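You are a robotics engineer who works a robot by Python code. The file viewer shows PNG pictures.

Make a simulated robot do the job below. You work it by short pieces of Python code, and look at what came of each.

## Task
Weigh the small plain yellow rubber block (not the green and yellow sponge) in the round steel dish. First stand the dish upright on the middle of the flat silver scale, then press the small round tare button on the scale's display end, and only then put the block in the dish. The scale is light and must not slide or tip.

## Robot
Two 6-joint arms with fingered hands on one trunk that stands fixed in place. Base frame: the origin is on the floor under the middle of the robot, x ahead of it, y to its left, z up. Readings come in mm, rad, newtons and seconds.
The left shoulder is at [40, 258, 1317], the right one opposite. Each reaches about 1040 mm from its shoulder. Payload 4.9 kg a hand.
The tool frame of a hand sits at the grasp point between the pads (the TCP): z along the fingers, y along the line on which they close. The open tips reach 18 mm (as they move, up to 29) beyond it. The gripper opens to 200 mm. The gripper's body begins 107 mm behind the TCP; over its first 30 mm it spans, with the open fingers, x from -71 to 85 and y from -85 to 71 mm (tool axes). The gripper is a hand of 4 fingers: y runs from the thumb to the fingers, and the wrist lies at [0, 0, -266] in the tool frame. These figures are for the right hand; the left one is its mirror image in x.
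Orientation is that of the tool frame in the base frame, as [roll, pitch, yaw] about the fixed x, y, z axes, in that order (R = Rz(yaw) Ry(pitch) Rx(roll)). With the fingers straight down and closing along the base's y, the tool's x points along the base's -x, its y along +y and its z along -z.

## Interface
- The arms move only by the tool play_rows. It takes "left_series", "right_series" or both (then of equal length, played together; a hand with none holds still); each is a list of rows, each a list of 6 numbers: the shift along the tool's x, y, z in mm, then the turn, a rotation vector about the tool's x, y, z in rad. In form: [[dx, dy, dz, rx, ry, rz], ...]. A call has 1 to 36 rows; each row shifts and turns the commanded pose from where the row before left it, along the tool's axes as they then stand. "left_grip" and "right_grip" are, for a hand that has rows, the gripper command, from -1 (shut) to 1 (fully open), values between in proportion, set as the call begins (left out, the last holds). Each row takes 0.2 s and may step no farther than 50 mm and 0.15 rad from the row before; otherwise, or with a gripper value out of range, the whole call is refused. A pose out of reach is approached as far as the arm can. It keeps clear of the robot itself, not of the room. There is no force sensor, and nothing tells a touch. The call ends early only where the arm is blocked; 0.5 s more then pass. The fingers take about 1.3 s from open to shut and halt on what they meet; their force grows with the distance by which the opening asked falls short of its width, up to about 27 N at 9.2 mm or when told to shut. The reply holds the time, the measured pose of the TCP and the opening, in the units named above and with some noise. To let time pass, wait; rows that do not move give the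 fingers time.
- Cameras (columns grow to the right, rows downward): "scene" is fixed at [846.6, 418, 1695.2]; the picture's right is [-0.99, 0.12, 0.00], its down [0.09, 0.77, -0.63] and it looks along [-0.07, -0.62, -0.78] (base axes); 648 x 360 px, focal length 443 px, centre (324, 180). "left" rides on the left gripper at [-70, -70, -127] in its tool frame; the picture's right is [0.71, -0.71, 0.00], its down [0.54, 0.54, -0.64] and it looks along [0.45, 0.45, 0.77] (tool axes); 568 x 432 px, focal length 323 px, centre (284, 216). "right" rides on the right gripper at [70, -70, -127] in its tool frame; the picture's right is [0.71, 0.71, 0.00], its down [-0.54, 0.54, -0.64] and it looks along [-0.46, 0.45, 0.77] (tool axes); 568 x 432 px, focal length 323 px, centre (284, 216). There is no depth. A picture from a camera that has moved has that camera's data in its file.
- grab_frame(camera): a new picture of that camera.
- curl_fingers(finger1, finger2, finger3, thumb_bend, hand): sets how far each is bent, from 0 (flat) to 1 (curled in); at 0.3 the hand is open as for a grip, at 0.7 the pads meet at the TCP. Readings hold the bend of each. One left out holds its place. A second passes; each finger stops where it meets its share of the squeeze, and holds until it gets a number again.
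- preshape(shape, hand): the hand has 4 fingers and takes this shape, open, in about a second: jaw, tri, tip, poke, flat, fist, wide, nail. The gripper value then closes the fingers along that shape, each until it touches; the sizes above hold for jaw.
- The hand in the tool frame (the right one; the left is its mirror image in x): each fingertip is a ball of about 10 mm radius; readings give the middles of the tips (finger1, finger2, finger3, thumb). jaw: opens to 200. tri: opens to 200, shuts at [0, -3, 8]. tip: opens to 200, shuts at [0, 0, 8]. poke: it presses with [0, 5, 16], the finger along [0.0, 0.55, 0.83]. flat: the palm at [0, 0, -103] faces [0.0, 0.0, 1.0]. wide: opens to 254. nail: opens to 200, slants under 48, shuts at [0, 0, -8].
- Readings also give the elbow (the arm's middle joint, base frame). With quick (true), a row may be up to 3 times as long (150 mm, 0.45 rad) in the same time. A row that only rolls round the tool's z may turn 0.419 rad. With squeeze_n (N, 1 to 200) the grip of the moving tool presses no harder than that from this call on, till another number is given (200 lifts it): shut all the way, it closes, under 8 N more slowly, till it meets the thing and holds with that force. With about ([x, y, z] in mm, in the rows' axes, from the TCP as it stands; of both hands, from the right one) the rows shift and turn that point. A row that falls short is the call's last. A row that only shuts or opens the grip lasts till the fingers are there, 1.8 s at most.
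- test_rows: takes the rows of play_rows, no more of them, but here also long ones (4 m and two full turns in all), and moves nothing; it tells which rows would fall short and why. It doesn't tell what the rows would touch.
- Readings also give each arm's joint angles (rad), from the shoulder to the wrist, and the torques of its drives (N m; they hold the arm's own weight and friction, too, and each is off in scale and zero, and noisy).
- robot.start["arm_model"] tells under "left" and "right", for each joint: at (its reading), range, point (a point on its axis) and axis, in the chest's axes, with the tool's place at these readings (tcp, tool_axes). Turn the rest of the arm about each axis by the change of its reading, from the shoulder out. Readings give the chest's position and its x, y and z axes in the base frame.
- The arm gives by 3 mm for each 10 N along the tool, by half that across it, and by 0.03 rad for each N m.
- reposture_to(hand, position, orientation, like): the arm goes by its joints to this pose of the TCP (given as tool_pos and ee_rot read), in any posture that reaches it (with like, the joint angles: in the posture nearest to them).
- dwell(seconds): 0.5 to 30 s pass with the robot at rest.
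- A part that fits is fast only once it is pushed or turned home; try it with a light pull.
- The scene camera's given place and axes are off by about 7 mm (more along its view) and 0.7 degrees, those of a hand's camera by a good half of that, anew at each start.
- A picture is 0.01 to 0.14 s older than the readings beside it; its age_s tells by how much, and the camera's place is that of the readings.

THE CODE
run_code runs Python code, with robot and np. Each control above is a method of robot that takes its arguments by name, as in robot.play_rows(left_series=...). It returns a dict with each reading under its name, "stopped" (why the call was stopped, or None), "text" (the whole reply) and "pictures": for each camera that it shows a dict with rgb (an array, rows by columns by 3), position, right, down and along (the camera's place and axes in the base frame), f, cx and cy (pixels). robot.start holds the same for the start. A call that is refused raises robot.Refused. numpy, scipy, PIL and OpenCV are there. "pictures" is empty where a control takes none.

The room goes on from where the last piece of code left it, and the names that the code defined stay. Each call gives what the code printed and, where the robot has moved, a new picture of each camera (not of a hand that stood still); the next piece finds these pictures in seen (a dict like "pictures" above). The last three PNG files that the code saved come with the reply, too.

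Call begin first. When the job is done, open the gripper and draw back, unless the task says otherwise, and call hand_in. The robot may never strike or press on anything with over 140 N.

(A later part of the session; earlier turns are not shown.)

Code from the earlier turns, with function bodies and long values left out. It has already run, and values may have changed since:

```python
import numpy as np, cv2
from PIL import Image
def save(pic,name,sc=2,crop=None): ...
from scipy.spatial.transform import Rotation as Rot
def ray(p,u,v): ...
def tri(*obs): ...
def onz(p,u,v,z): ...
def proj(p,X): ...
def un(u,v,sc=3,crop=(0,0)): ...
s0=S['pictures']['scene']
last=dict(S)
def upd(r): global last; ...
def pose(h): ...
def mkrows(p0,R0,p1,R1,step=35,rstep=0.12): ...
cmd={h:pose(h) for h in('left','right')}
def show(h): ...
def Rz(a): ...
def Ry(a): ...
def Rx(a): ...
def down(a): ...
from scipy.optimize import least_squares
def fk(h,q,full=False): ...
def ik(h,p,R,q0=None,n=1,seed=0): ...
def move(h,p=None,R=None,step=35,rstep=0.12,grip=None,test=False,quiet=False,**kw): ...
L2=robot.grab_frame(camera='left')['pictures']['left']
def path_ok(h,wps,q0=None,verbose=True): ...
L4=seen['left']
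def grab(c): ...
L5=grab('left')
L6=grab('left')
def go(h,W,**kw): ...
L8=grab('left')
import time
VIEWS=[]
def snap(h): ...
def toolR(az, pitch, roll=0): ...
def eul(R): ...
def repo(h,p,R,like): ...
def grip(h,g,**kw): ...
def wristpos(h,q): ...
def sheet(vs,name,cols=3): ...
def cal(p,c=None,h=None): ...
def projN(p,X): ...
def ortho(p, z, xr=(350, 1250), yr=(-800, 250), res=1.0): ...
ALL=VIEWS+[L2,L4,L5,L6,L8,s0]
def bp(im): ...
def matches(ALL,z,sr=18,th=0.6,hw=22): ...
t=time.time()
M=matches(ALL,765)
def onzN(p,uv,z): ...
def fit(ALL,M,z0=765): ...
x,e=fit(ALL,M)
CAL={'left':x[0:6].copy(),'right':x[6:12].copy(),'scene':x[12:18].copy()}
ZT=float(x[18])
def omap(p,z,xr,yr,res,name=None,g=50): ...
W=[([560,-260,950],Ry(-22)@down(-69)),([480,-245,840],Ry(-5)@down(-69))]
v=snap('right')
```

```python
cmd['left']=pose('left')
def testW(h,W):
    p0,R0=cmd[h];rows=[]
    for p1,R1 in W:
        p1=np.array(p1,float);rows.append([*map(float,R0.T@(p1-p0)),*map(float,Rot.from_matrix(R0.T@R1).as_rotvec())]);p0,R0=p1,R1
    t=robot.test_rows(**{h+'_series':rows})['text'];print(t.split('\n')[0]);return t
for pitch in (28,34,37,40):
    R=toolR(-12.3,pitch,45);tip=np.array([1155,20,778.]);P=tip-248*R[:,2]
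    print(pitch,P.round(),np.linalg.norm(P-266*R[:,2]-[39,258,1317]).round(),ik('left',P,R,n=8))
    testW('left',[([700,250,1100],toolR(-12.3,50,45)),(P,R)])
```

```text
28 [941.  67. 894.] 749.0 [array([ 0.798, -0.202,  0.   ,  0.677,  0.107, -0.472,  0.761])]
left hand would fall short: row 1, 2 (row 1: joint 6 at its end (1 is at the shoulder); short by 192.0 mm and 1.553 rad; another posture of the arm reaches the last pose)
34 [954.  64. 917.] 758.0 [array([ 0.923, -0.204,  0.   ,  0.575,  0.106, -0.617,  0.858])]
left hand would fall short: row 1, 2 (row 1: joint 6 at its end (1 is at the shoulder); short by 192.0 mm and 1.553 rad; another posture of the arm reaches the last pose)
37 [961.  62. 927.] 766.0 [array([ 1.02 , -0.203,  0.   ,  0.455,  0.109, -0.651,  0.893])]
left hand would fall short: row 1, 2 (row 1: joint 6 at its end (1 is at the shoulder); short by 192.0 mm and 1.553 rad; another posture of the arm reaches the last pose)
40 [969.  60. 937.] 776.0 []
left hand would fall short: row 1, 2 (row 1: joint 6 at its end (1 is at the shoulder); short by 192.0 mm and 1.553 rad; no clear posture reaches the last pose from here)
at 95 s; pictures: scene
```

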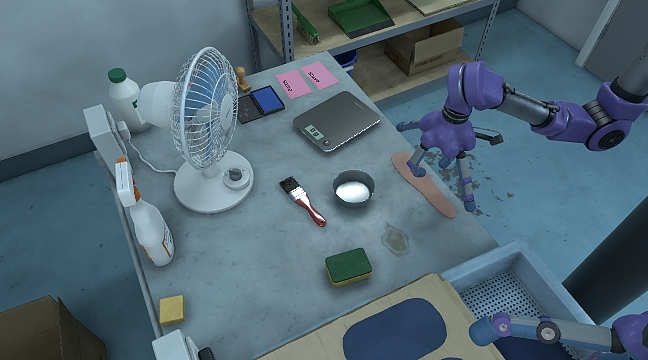

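```python
def seg_insole(p,z,xr=(330,700),yr=(-500,50),res=0.5):
    im,_=ortho(cal(p),z,xr,yr,res);f=im.astype(int)
    m=((f[...,0]-f[...,1]>4)&(f[...,0]-f[...,2]>6)&(f[...,0]>80)&(f[...,0]-f[...,1]<70)).astype(np.uint8)
    m=cv2.morphologyEx(m,cv2.MORPH_OPEN,np.ones((5,5)));m=cv2.morphologyEx(m,cv2.MORPH_CLOSE,np.ones((7,7)))
    n,lab,st,ce=cv2.connectedComponentsWithStats(m);k=1+np.argmax(st[1:,4]);rr,cc=np.nonzero(lab==k)
    P=np.c_[xr[1]-rr*res,yr[1]-cc*res];c=P.mean(0);w,V=np.linalg.eigh(np.cov(P.T));a=V[:,1]*np.sign(V[1,1]);b=np.array([a[1],-a[0]])
    return P,c,a,b
for k in (2,3,5):
    P,c,a,b=seg_insole(VIEWS[k],ZT+2);s=(P-c)@a;t=(P-c)@b
    print(k,c,np.degrees(np.arctan2(a[1],a[0])),s.min(),s.max())
    print([ (s0_,round(t[abs(s-s0_)<1].min(),1),round(t[abs(s-s0_)<1].max(),1)) for s0_ in range(-100,140,20) if (abs(s-s0_)<1).any()])
P,INS_C,INS_A,INS_B=seg_insole(VIEWS[3],ZT+2)
omap(v,ZT+2,(400,600),(-400,-120),0.2,'a.png')
```

```text
2 [ 487.664 -267.303] 112.77691238591139 -111.92717164519523 136.38106380713617
[(-100, np.float64(-23.9), np.float64(23.8)), (-80, np.float64(-30.6), np.float64(30.6)), (-60, np.float64(-33.3), np.float64(33.3)), (-40, np.float64(-33.7), np.float64(33.7)), (-20, np.float64(-31.9), np.float64(31.8)), (0, np.float64(-28.5), np.float64(28.9)), (20, np.float64(-25.5), np.float64(25.4)), (40, np.float64(-23.1), np.float64(23.1)), (60, np.float64(-22.9), np.float64(22.7)), (80, np.float64(-22.3), np.float64(22.2)), (100, np.float64(-20.3), np.float64(20.3)), (120, np.float64(-15.7), np.float64(15.6))]
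3 [ 488.997 -266.113] 112.79201192589584 -112.3609465494756 136.52832340576919
[(-100, np.float64(-23.9), np.float64(23.9)), (-80, np.float64(-30.6), np.float64(30.6)), (-60, np.float64(-33.2), np.float64(33.4)), (-40, np.float64(-33.4), np.float64(33.4)), (-20, np.float64(-31.6), np.float64(31.9)), (0, np.float64(-28.6), np.float64(28.5)), (20, np.float64(-25.2), np.float64(25.2)), (40, np.float64(-23.2), np.float64(23.1)), (60, np.float64(-22.7), np.float64(22.3)), (80, np.float64(-22.3), np.float64(22.5)), (100, np.float64(-20.2), np.float64(20.2)), (120, np.float64(-15.4), np.float64(15.9))]
5 [ 490.874 -267.025] 112.81070447134312 -111.37394780249731 135.67211086744155
[(-100, np.float64(-23.6), np.float64(23.4)), (-80, np.float64(-30.5), np.float64(30.2)), (-60, np.float64(-33.2), np.float64(33.2)), (-40, np.float64(-33.3), np.float64(33.4)), (-20, np.float64(-31.7), np.float64(31.4)), (0, np.float64(-28.3), np.float64(28.4)), (20, np.float64(-25.2), np.float64(25.3)), (40, np.float64(-22.9), np.float64(23.0)), (60, np.float64(-22.4), np.float64(22.6)), (80, np.float64(-22.1), np.float64(22.0)), (100, np.float64(-20.3), np.float64(20.5)), (120, np.float64(-15.3), np.float64(14.9))]
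at 95 s; pictures: a.png
```

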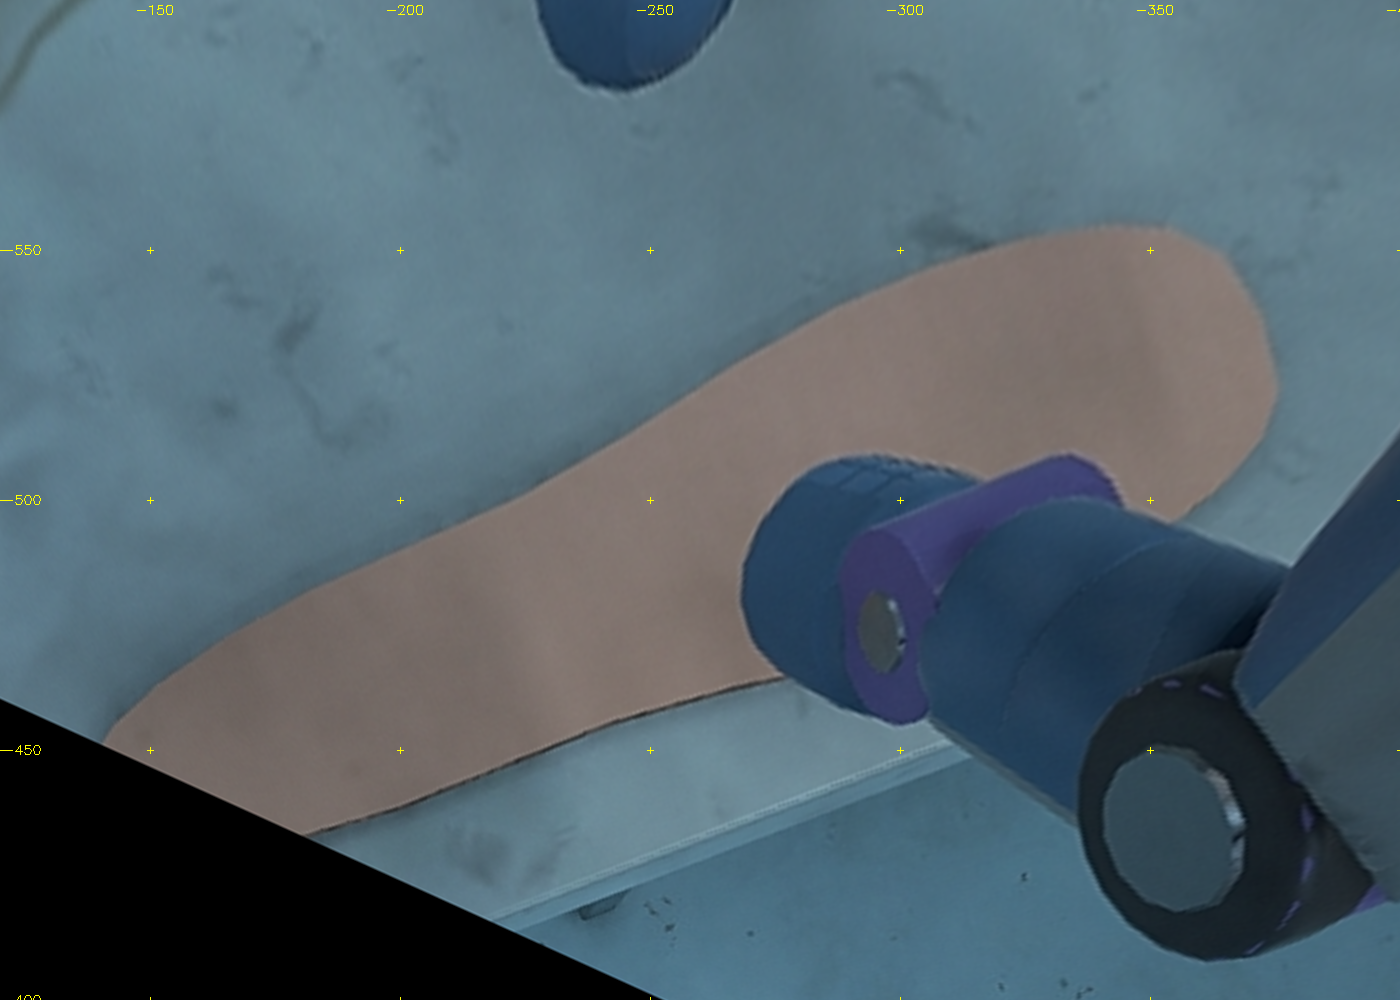

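```python
G=INS_C+28*INS_A+[1.5,-1];Rg=down(-67.2)
move('right',[G[0],G[1],800],Rg,step=15)
for z in (788,783,780,778,776,774):
    move('right',[G[0],G[1],z],Rg,step=4,quiet=True)
    print(z,last['right_tool_pos'],last['right_ee_rot'],last['right_fingertips'][1],last['right_fingertips'][3],last['right_joint torques'])
    if last['right_tool_pos'][2]-z>1.5: break
v=snap('right');save(v,'a.png',3)
```

```text
right t 96.3 pos [480.5, -240.6, 798.4] rot [3.135, 0.0, 1.97] gap 64.8 q [0.066, -0.059, 0.0, 1.881, 0.948, -2.527, 0.59] elbow [97.1, -236.4, 946.3] stopped None
788 [479.6, -239.2, 785.7] [3.141, -0.006, 1.97] [-0.1, 42.7, 3.0] [-0.2, -42.9, 3.4] [21.53, -2.17, -0.57, 9.11, 0.02, 0.05, 0.2]
783 [480.2, -239.1, 779.3] [3.141, -0.006, 1.97] [-0.1, 42.7, 3.0] [-0.2, -42.9, 3.4] [21.47, -1.38, -0.14, 9.35, 0.06, 0.05, 0.06]
780 [479.6, -239.4, 777.4] [3.139, -0.006, 1.97] [-0.1, 42.7, 3.0] [-0.2, -42.9, 3.4] [21.6, -1.11, 0.1, 9.59, 0.03, 0.02, 0.01]
778 [479.7, -239.4, 775.4] [3.141, -0.006, 1.969] [-0.1, 42.7, 3.0] [-0.2, -42.9, 3.4] [21.03, -0.62, 0.31, 8.86, 0.04, 0.05, 0.13]
776 [480.3, -240.2, 774.0] [-3.14, -0.006, 1.969] [-0.1, 42.7, 3.0] [-0.1, -42.3, 2.7] [21.59, -2.44, 0.23, 8.55, 0.13, -0.07, 0.19]
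774 [480.4, -240.2, 773.9] [-3.139, -0.003, 1.969] [-0.1, 42.7, 3.0] [-0.1, -42.3, 2.7] [18.79, -1.73, -0.5, 7.15, 0.14, 0.41, 0.11]
at 100 s; pictures: scene, right, a.png
```

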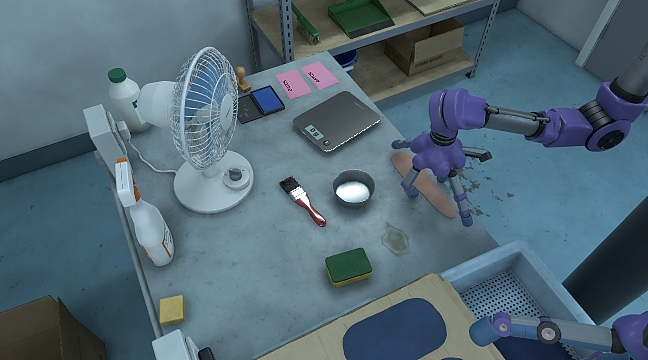

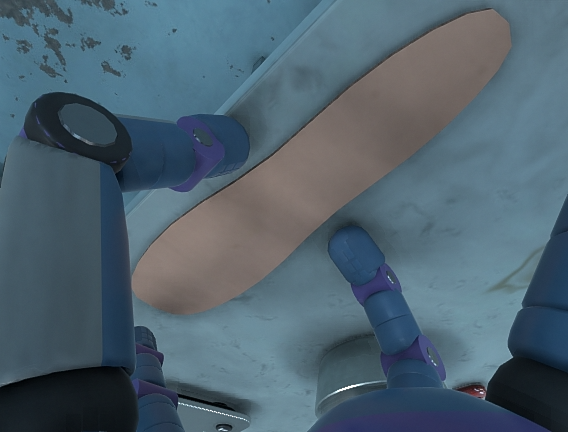

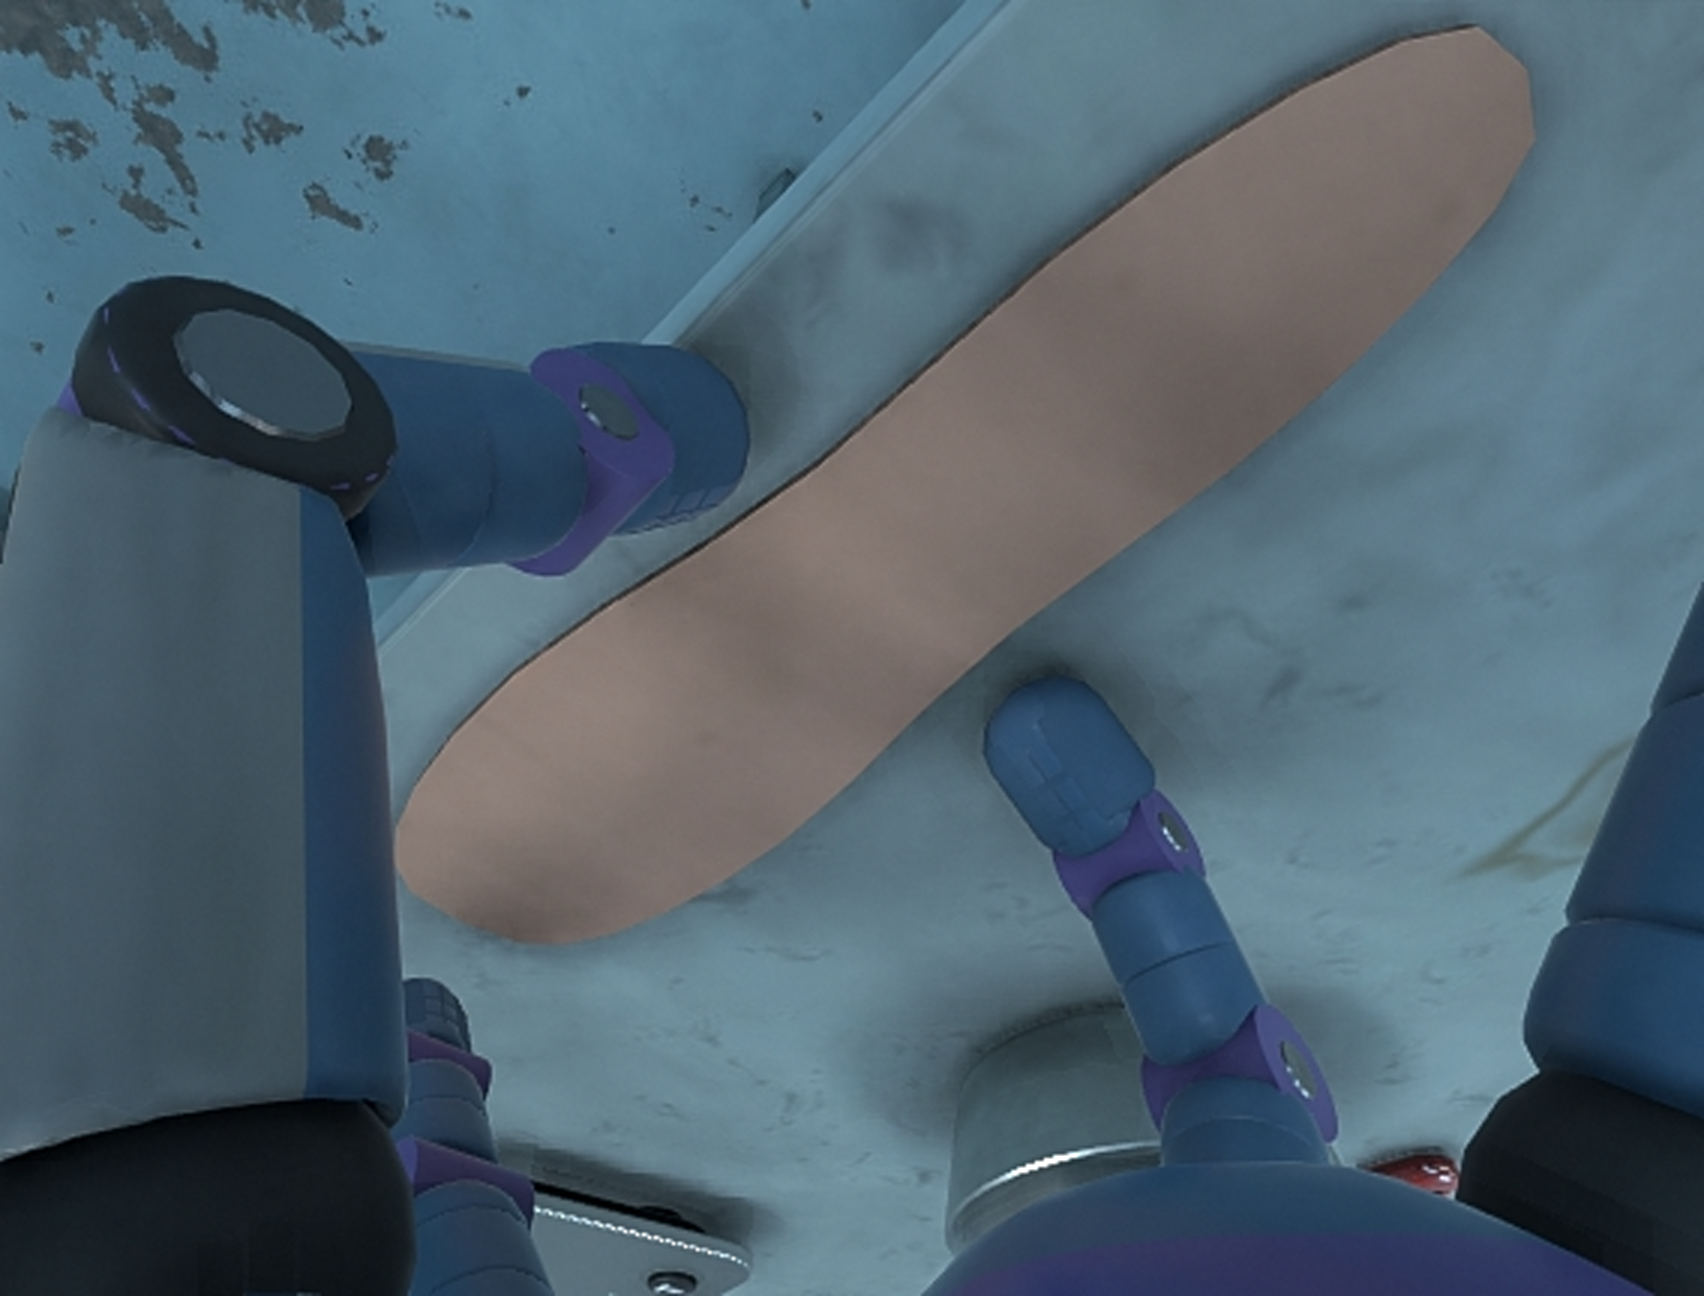

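```python
v_ins0=v
r=grip('right',-1,squeeze_n=5)
r=upd(robot.dwell(seconds=1));print(r['right_finger_gap'],r['right_fingertips']);show('right')
v=snap('right');save(v,'a.png',2)
```

```text
right gap 52.4 tips [[145.9, -0.5, -14.6], [0.3, 32.3, -7.6], [-146.0, 0.1, -13.2], [0.0, -35.1, -5.9]] bend [0.0, 0.65, 0.0, 0.52]
19.8 [[145.9, -0.5, -14.6], [0.2, 16.8, -6.9], [-146.0, 0.1, -13.2], [0.0, -22.3, -8.1]]
right t 101.5 pos [479.2, -239.7, 771.6] rot [3.141, -0.005, 1.967] gap 19.8 q [0.049, -0.056, 0.0, 1.833, 0.864, -2.409, 0.504] elbow [91.4, -236.4, 946.1] stopped None
at 102 s; pictures: scene, right, a.png
```

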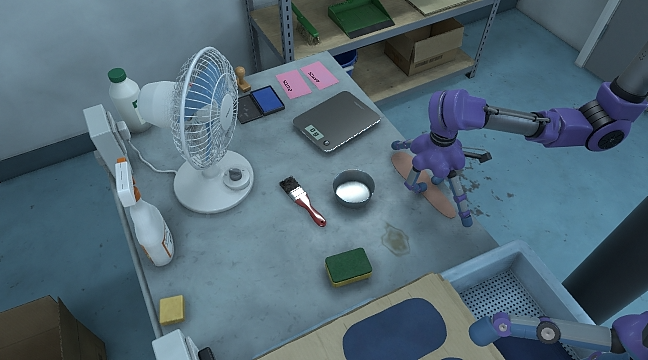

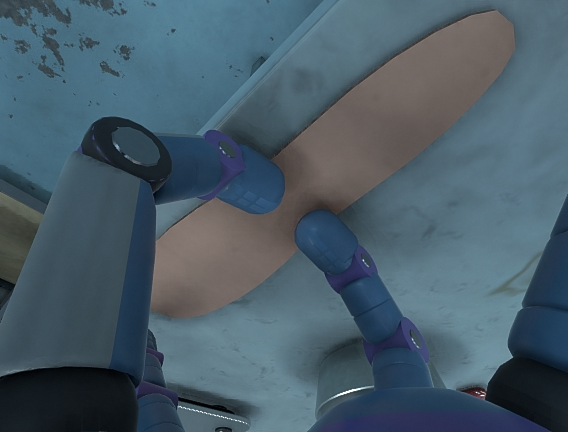

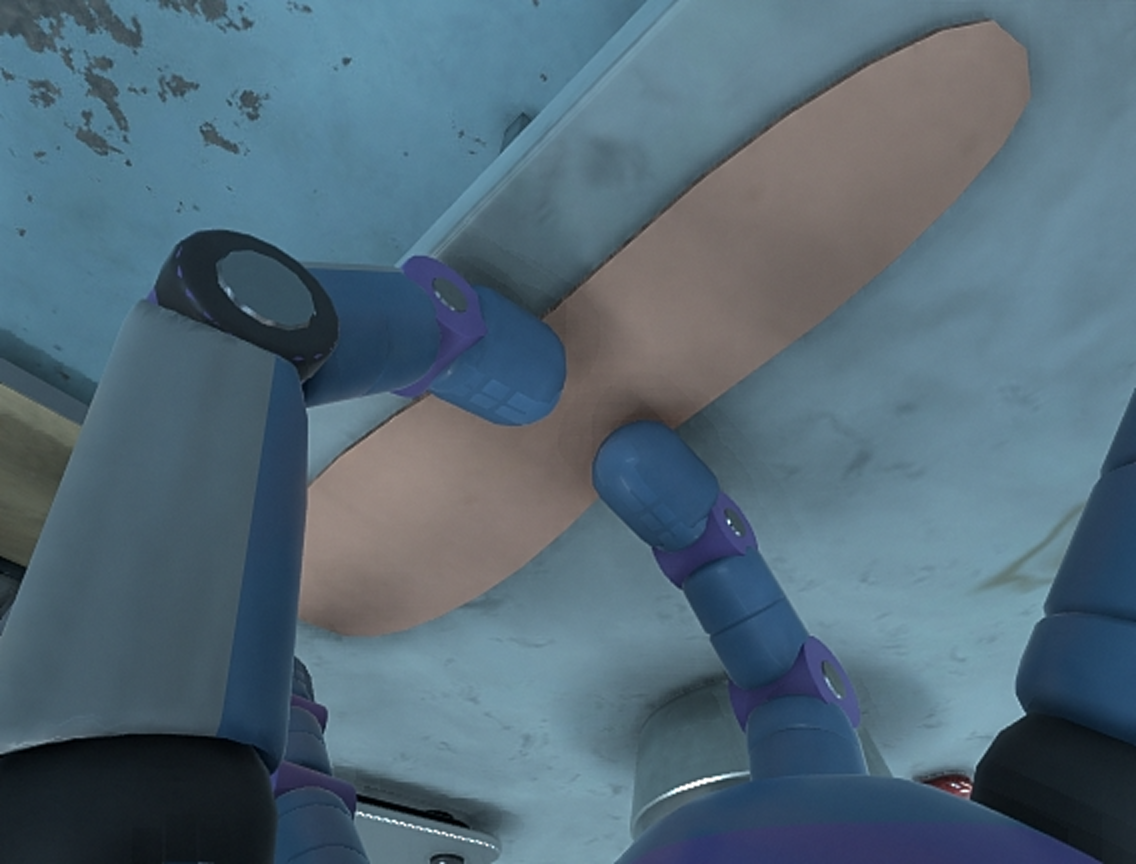

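```python
move('right',[G[0],G[1],795],Rg,step=10)
for g in (-0.6,-0.52,-0.47,-0.43):
    grip('right',g,squeeze_n=200);r=upd(robot.dwell(seconds=0.7));print(g,r['right_finger_gap'],r['right_fingertips'][1],r['right_fingertips'][3])
```

```text
right t 103.2 pos [479.8, -240.6, 794.3] rot [3.14, -0.003, 1.969] gap 0.0 q [0.065, -0.058, 0.0, 1.873, 0.941, -2.517, 0.581] elbow [96.4, -236.2, 946.0] stopped None
right gap 39.4 tips [[146.1, 0.6, -12.5], [0.1, 30.4, -6.6], [-145.8, -0.4, -13.4], [-0.5, -28.8, -8.4]] bend [0.0, 0.67, 0.0, 0.57]
-0.6 39.3 [0.1, 30.4, -6.6] [0.5, -29.0, -8.4]
right gap 48.6 tips [[146.9, 0.0, -14.4], [-0.6, 34.1, -6.9], [-145.8, -0.4, -13.4], [0.5, -32.5, -8.2]] bend [0.0, 0.65, 0.0, 0.55]
-0.52 48.6 [-0.6, 34.1, -6.9] [-1.0, -34.0, -8.1]
right gap 52.0 tips [[146.9, 0.0, -14.4], [0.0, 36.2, -3.8], [-145.8, -0.4, -13.4], [0.5, -35.7, -5.1]] bend [0.0, 0.63, 0.0, 0.54]
-0.47 52.5 [0.0, 36.2, -3.8] [0.5, -35.7, -5.1]
right gap 55.2 tips [[146.9, 0.0, -14.4], [-0.1, 37.9, -2.0], [-145.8, -0.4, -13.4], [0.1, -38.3, -3.5]] bend [0.0, 0.61, 0.0, 0.53]
-0.43 55.2 [-0.1, 37.9, -2.0] [0.1, -38.3, -3.5]
at 109 s; pictures: scene, right
```

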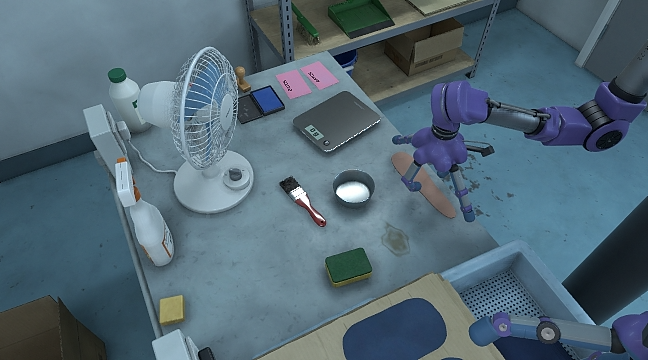

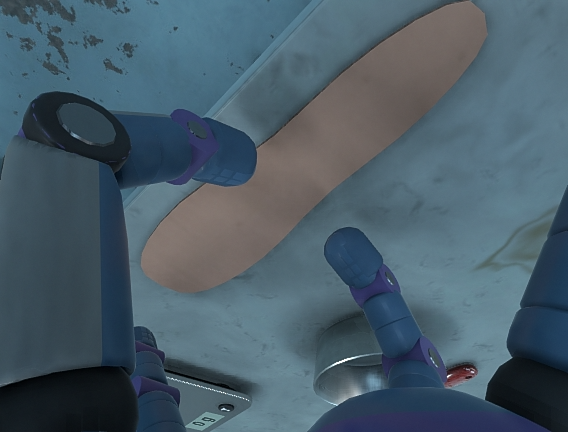

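```python
grip('right',-0.52)
G=INS_C+36*INS_A+[1.5,-1]
move('right',[G[0],G[1],782],Rg,step=8)
for z in (774,770,767,765,763,761,759):
    move('right',[G[0],G[1],z],Rg,step=4,quiet=True)
    print(z,last['right_tool_pos'],last['right_ee_rot'],last['right_fingertips'][1],last['right_fingertips'][3],last['right_joint torques'])
    if last['right_tool_pos'][2]-z>-0.3: break
v=snap('right');save(v,'a.png',3)
```

```text
right gap 47.7 tips [[145.0, 0.3, -13.4], [-0.2, 32.7, -8.3], [-145.8, -0.4, -13.4], [0.3, -34.1, -6.7]] bend [0.0, 0.66, 0.0, 0.55]
right t 110.8 pos [477.4, -233.0, 780.0] rot [3.14, -0.006, 1.97] gap 47.7 q [0.049, -0.082, 0.0, 1.854, 0.866, -2.449, 0.524] elbow [91.8, -228.4, 948.1] stopped None
774 [476.5, -232.7, 770.9] [3.139, -0.006, 1.97] [-0.2, 32.7, -8.3] [0.3, -34.1, -8.5] [21.75, -2.87, -0.11, 9.51, -0.03, 0.05, 0.18]
770 [476.3, -232.0, 767.5] [-3.141, -0.006, 1.97] [-0.2, 32.7, -8.3] [0.3, -34.1, -8.5] [21.71, -2.16, 0.14, 9.3, -0.07, 0.04, 0.12]
767 [476.7, -231.6, 764.7] [3.141, -0.006, 1.97] [-0.2, 32.7, -8.3] [0.3, -34.1, -8.5] [21.25, -2.17, 0.18, 8.97, 0.01, 0.01, 0.06]
765 [476.8, -233.7, 765.1] [3.139, -0.006, 1.972] [-0.2, 32.7, -8.3] [0.3, -34.1, -8.5] [18.62, -1.13, -0.24, 9.08, -0.12, -0.29, 0.08]
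at 113 s; pictures: scene, right, a.png
```

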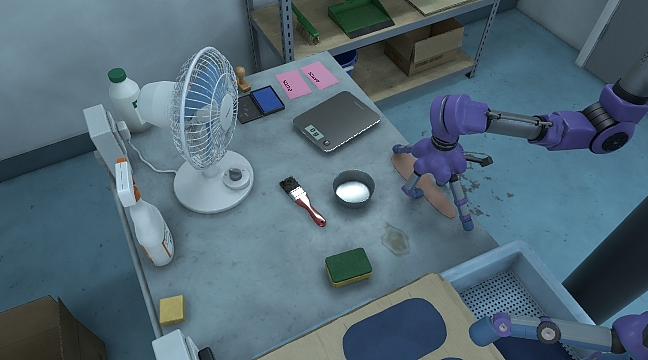

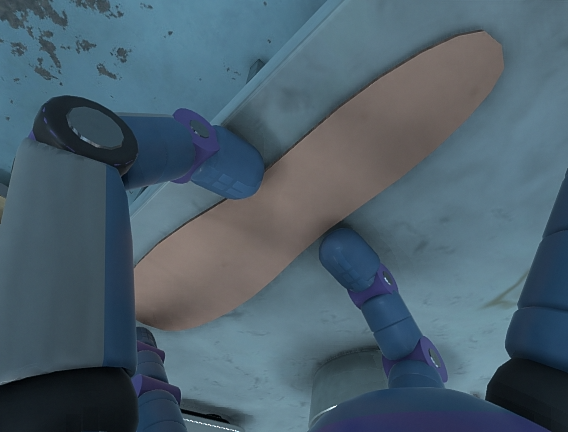

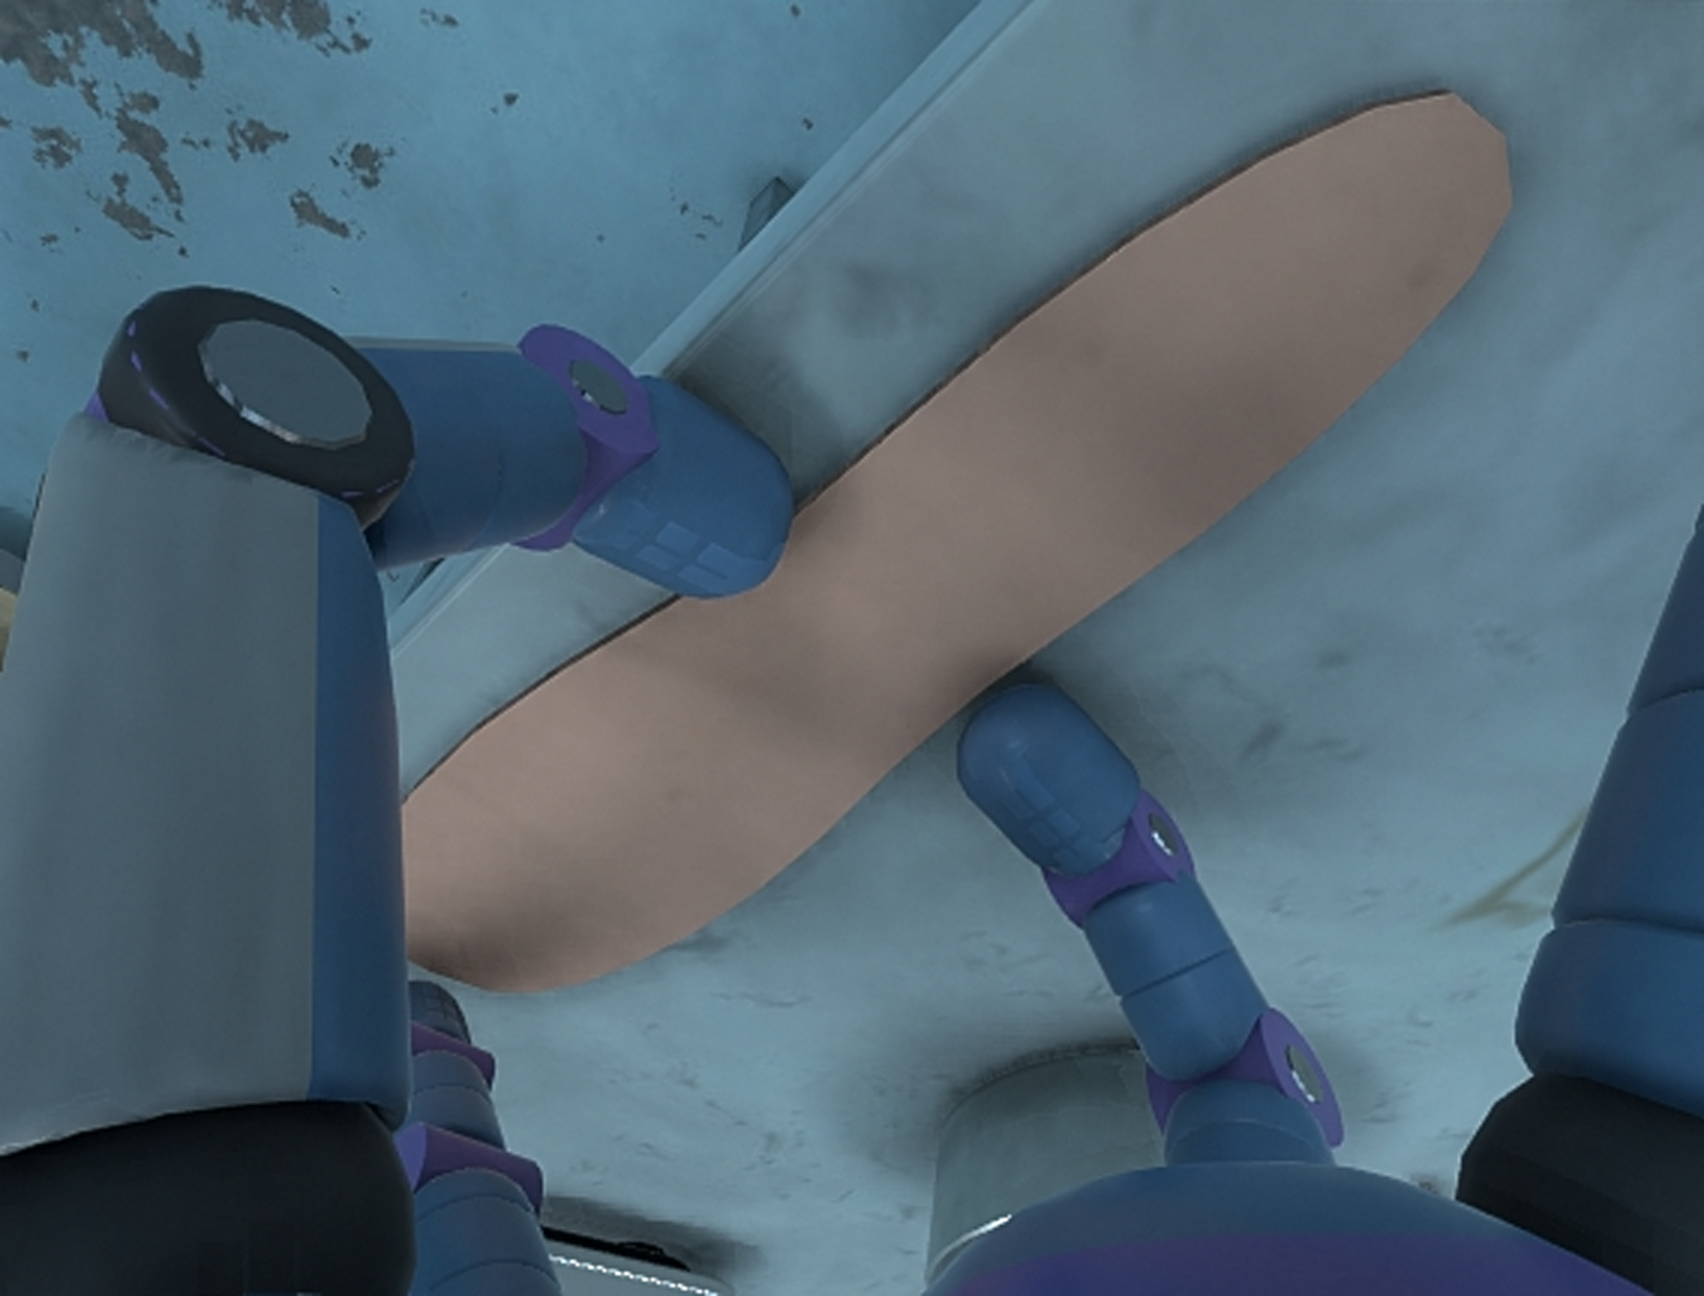

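```python
r=grip('right',-1,squeeze_n=5)
r=upd(robot.dwell(seconds=1));print(r['right_finger_gap'],r['right_fingertips']);show('right')
v=snap('right');save(v,'a.png',2)
```

```text
right gap 36.8 tips [[145.6, -0.8, -12.6], [0.5, 26.8, -7.8], [-145.8, -0.4, -13.4], [-0.1, -29.3, -8.3]] bend [0.0, 0.69, 0.0, 0.57]
9.3 [[145.6, -0.8, -12.6], [0.3, 13.6, -7.3], [-145.8, -0.4, -13.4], [-0.4, -14.6, -8.1]]
right t 114.8 pos [476.5, -234.1, 765.2] rot [3.141, -0.002, 1.97] gap 9.3 q [0.037, -0.077, 0.0, 1.827, 0.817, -2.374, 0.473] elbow [89.7, -230.2, 948.1] stopped None
at 115 s; pictures: scene, right, a.png
```

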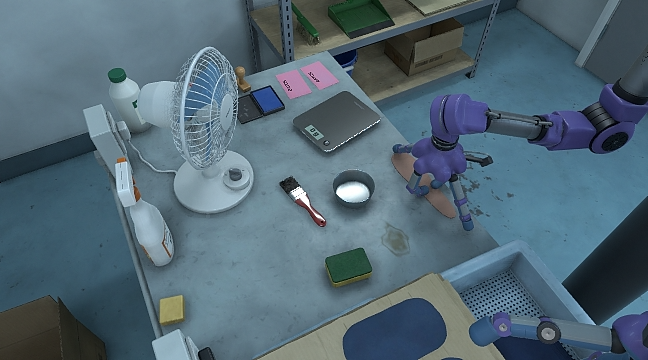

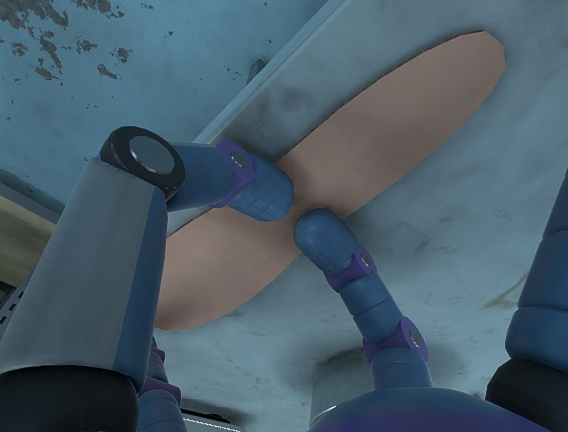

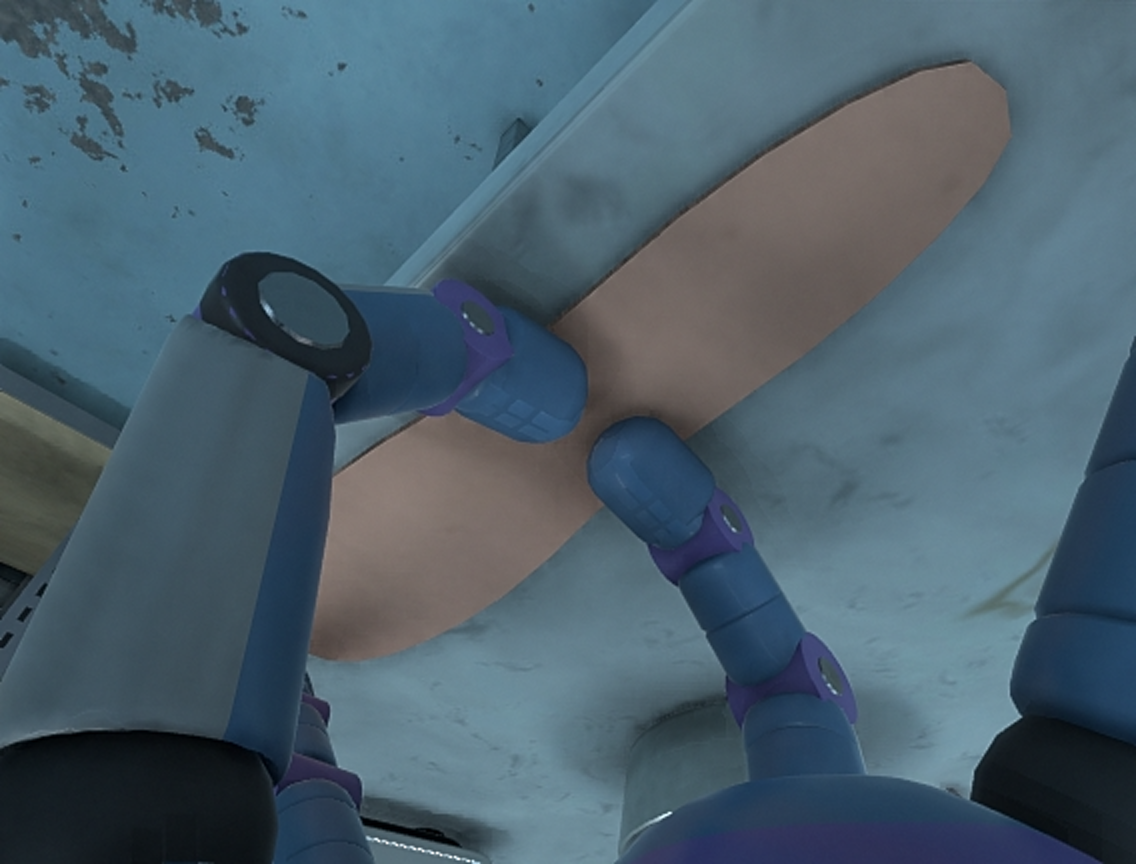

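```python
print(last['right_joint torques'])
def insstate(p):
    P,c,a,b=seg_insole(p,ZT+2);s=(P-INS_C)@INS_A;t=(P-INS_C)@INS_B
    return [(s0_,round(float(t[abs(s-s0_)<1].min()),1),round(float(t[abs(s-s0_)<1].max()),1)) for s0_ in (70,90,110)],round(float(s.max()),1)
print(insstate(v))
move('right',[G[0],G[1],763.5],Rg,step=2);print(last['right_joint torques'])
G2=G+10*INS_B
move('right',[G2[0],G2[1],763.5],Rg,step=2);print(last['right_joint torques'])
v=snap('right');save(v,'a.png',2);print(insstate(v))
```

```text
[19.74, -1.91, 0.22, 8.3, 0.06, -0.14, 0.22]
Traceback (most recent call last):
  File "code37", line 6, in <module>
    print(insstate(v))
          ~~~~~~~~^^^
  File "code37", line 5, in insstate
    return [(s0_,round(float(t[abs(s-s0_)<1].min()),1),round(float(t[abs(s-s0_)<1].max()),1)) for s0_ in (70,90,110)],round(float(s.max()),1)
                             ~~~~~~~~~~~~~~~~~~~^^
ValueError: zero-size array to reduction operation minimum which has no identity
at 115 s; pictures: none, as the robot has not moved
```

```python
va=v
move('right',[G[0],G[1],763.5],Rg,step=2);print(last['right_joint torques'])
G2=G+10*INS_B
move('right',[G2[0],G2[1],763.5],Rg,step=2);print(last['right_joint torques'])
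v=snap('right')
a=omap(va,ZT+2,(390,560),(-330,-100),0.3);b=omap(v,ZT+2,(390,560),(-330,-100),0.3)
Image.fromarray(np.hstack([a,b])).save('a.png')
```

```text
right t 115.5 pos [476.9, -233.4, 765.0] rot [3.141, -0.002, 1.97] gap 0.0 q [0.038, -0.079, 0.0, 1.826, 0.812, -2.372, 0.471] elbow [87.5, -228.7, 944.1] stopped None
[17.87, -2.96, 0.28, 7.99, 0.12, 0.18, 0.04]
right t 117.0 pos [484.8, -231.1, 765.4] rot [-3.141, 0.008, 1.97] gap 0.0 q [0.058, -0.096, 0.0, 1.805, 0.777, -2.365, 0.459] elbow [92.2, -222.7, 948.1] stopped None
[19.58, -4.4, -0.2, 6.68, 0.63, 1.23, 0.12]
at 117 s; pictures: scene, right, a.png
```

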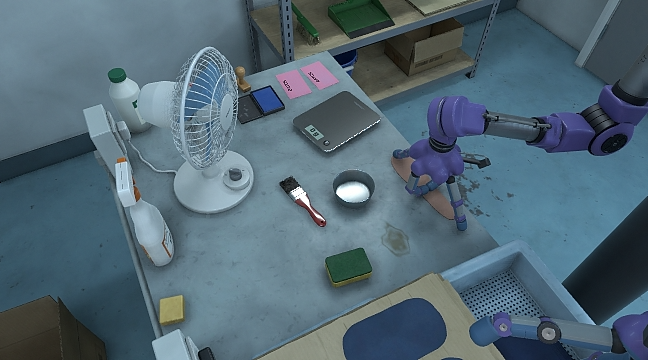

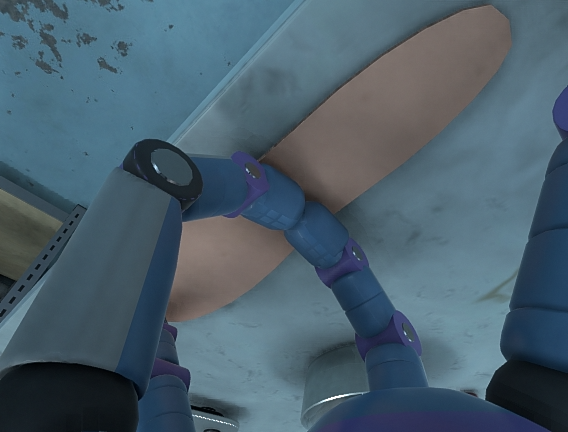

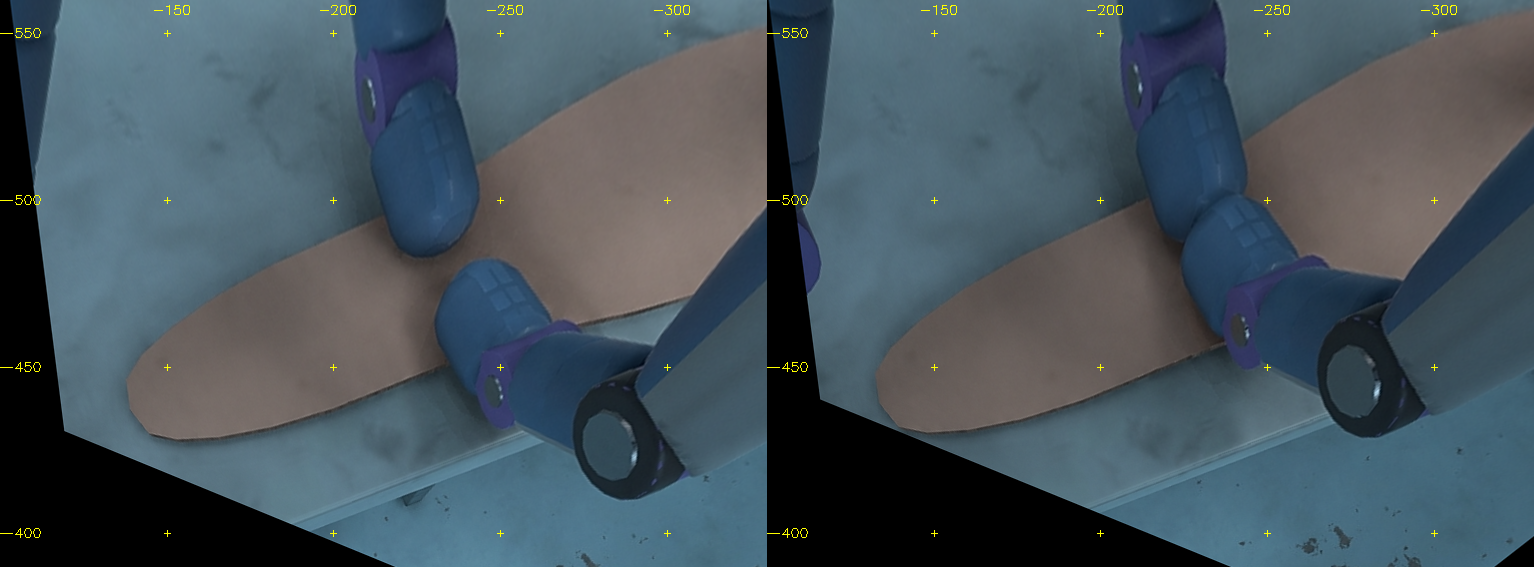

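```python
move('right',[G2[0],G2[1],800],Rg,step=8)
grip('right',0.3,squeeze_n=200)
move('right',[G[0],G[1],800],Rg,step=8)
v=snap('right');save(v,'b.png',3)
a=omap(v_ins0,ZT+1,(390,580),(-400,-100),0.3);b=omap(v,ZT+1,(390,580),(-400,-100),0.3)
Image.fromarray(np.vstack([a,b])).save('a.png')
```

```text
right t 118.6 pos [485.6, -228.8, 798.0] rot [3.139, -0.004, 1.969] gap 0.0 q [0.08, -0.099, 0.0, 1.864, 0.906, -2.529, 0.579] elbow [104.1, -220.8, 949.2] stopped None
right gap 129.6 tips [[146.8, -0.3, -12.3], [-0.1, 75.2, 7.8], [-145.7, -0.4, -12.9], [-0.5, -74.4, 8.0]] bend [0.0, 0.44, 0.0, 0.44]
right t 120.5 pos [477.0, -232.8, 797.0] rot [3.138, -0.005, 1.971] gap 129.5 q [0.059, -0.089, 0.0, 1.89, 0.925, -2.539, 0.588] elbow [95.8, -225.0, 951.7] stopped None
at 120 s; pictures: scene, right, b.png, a.png
```

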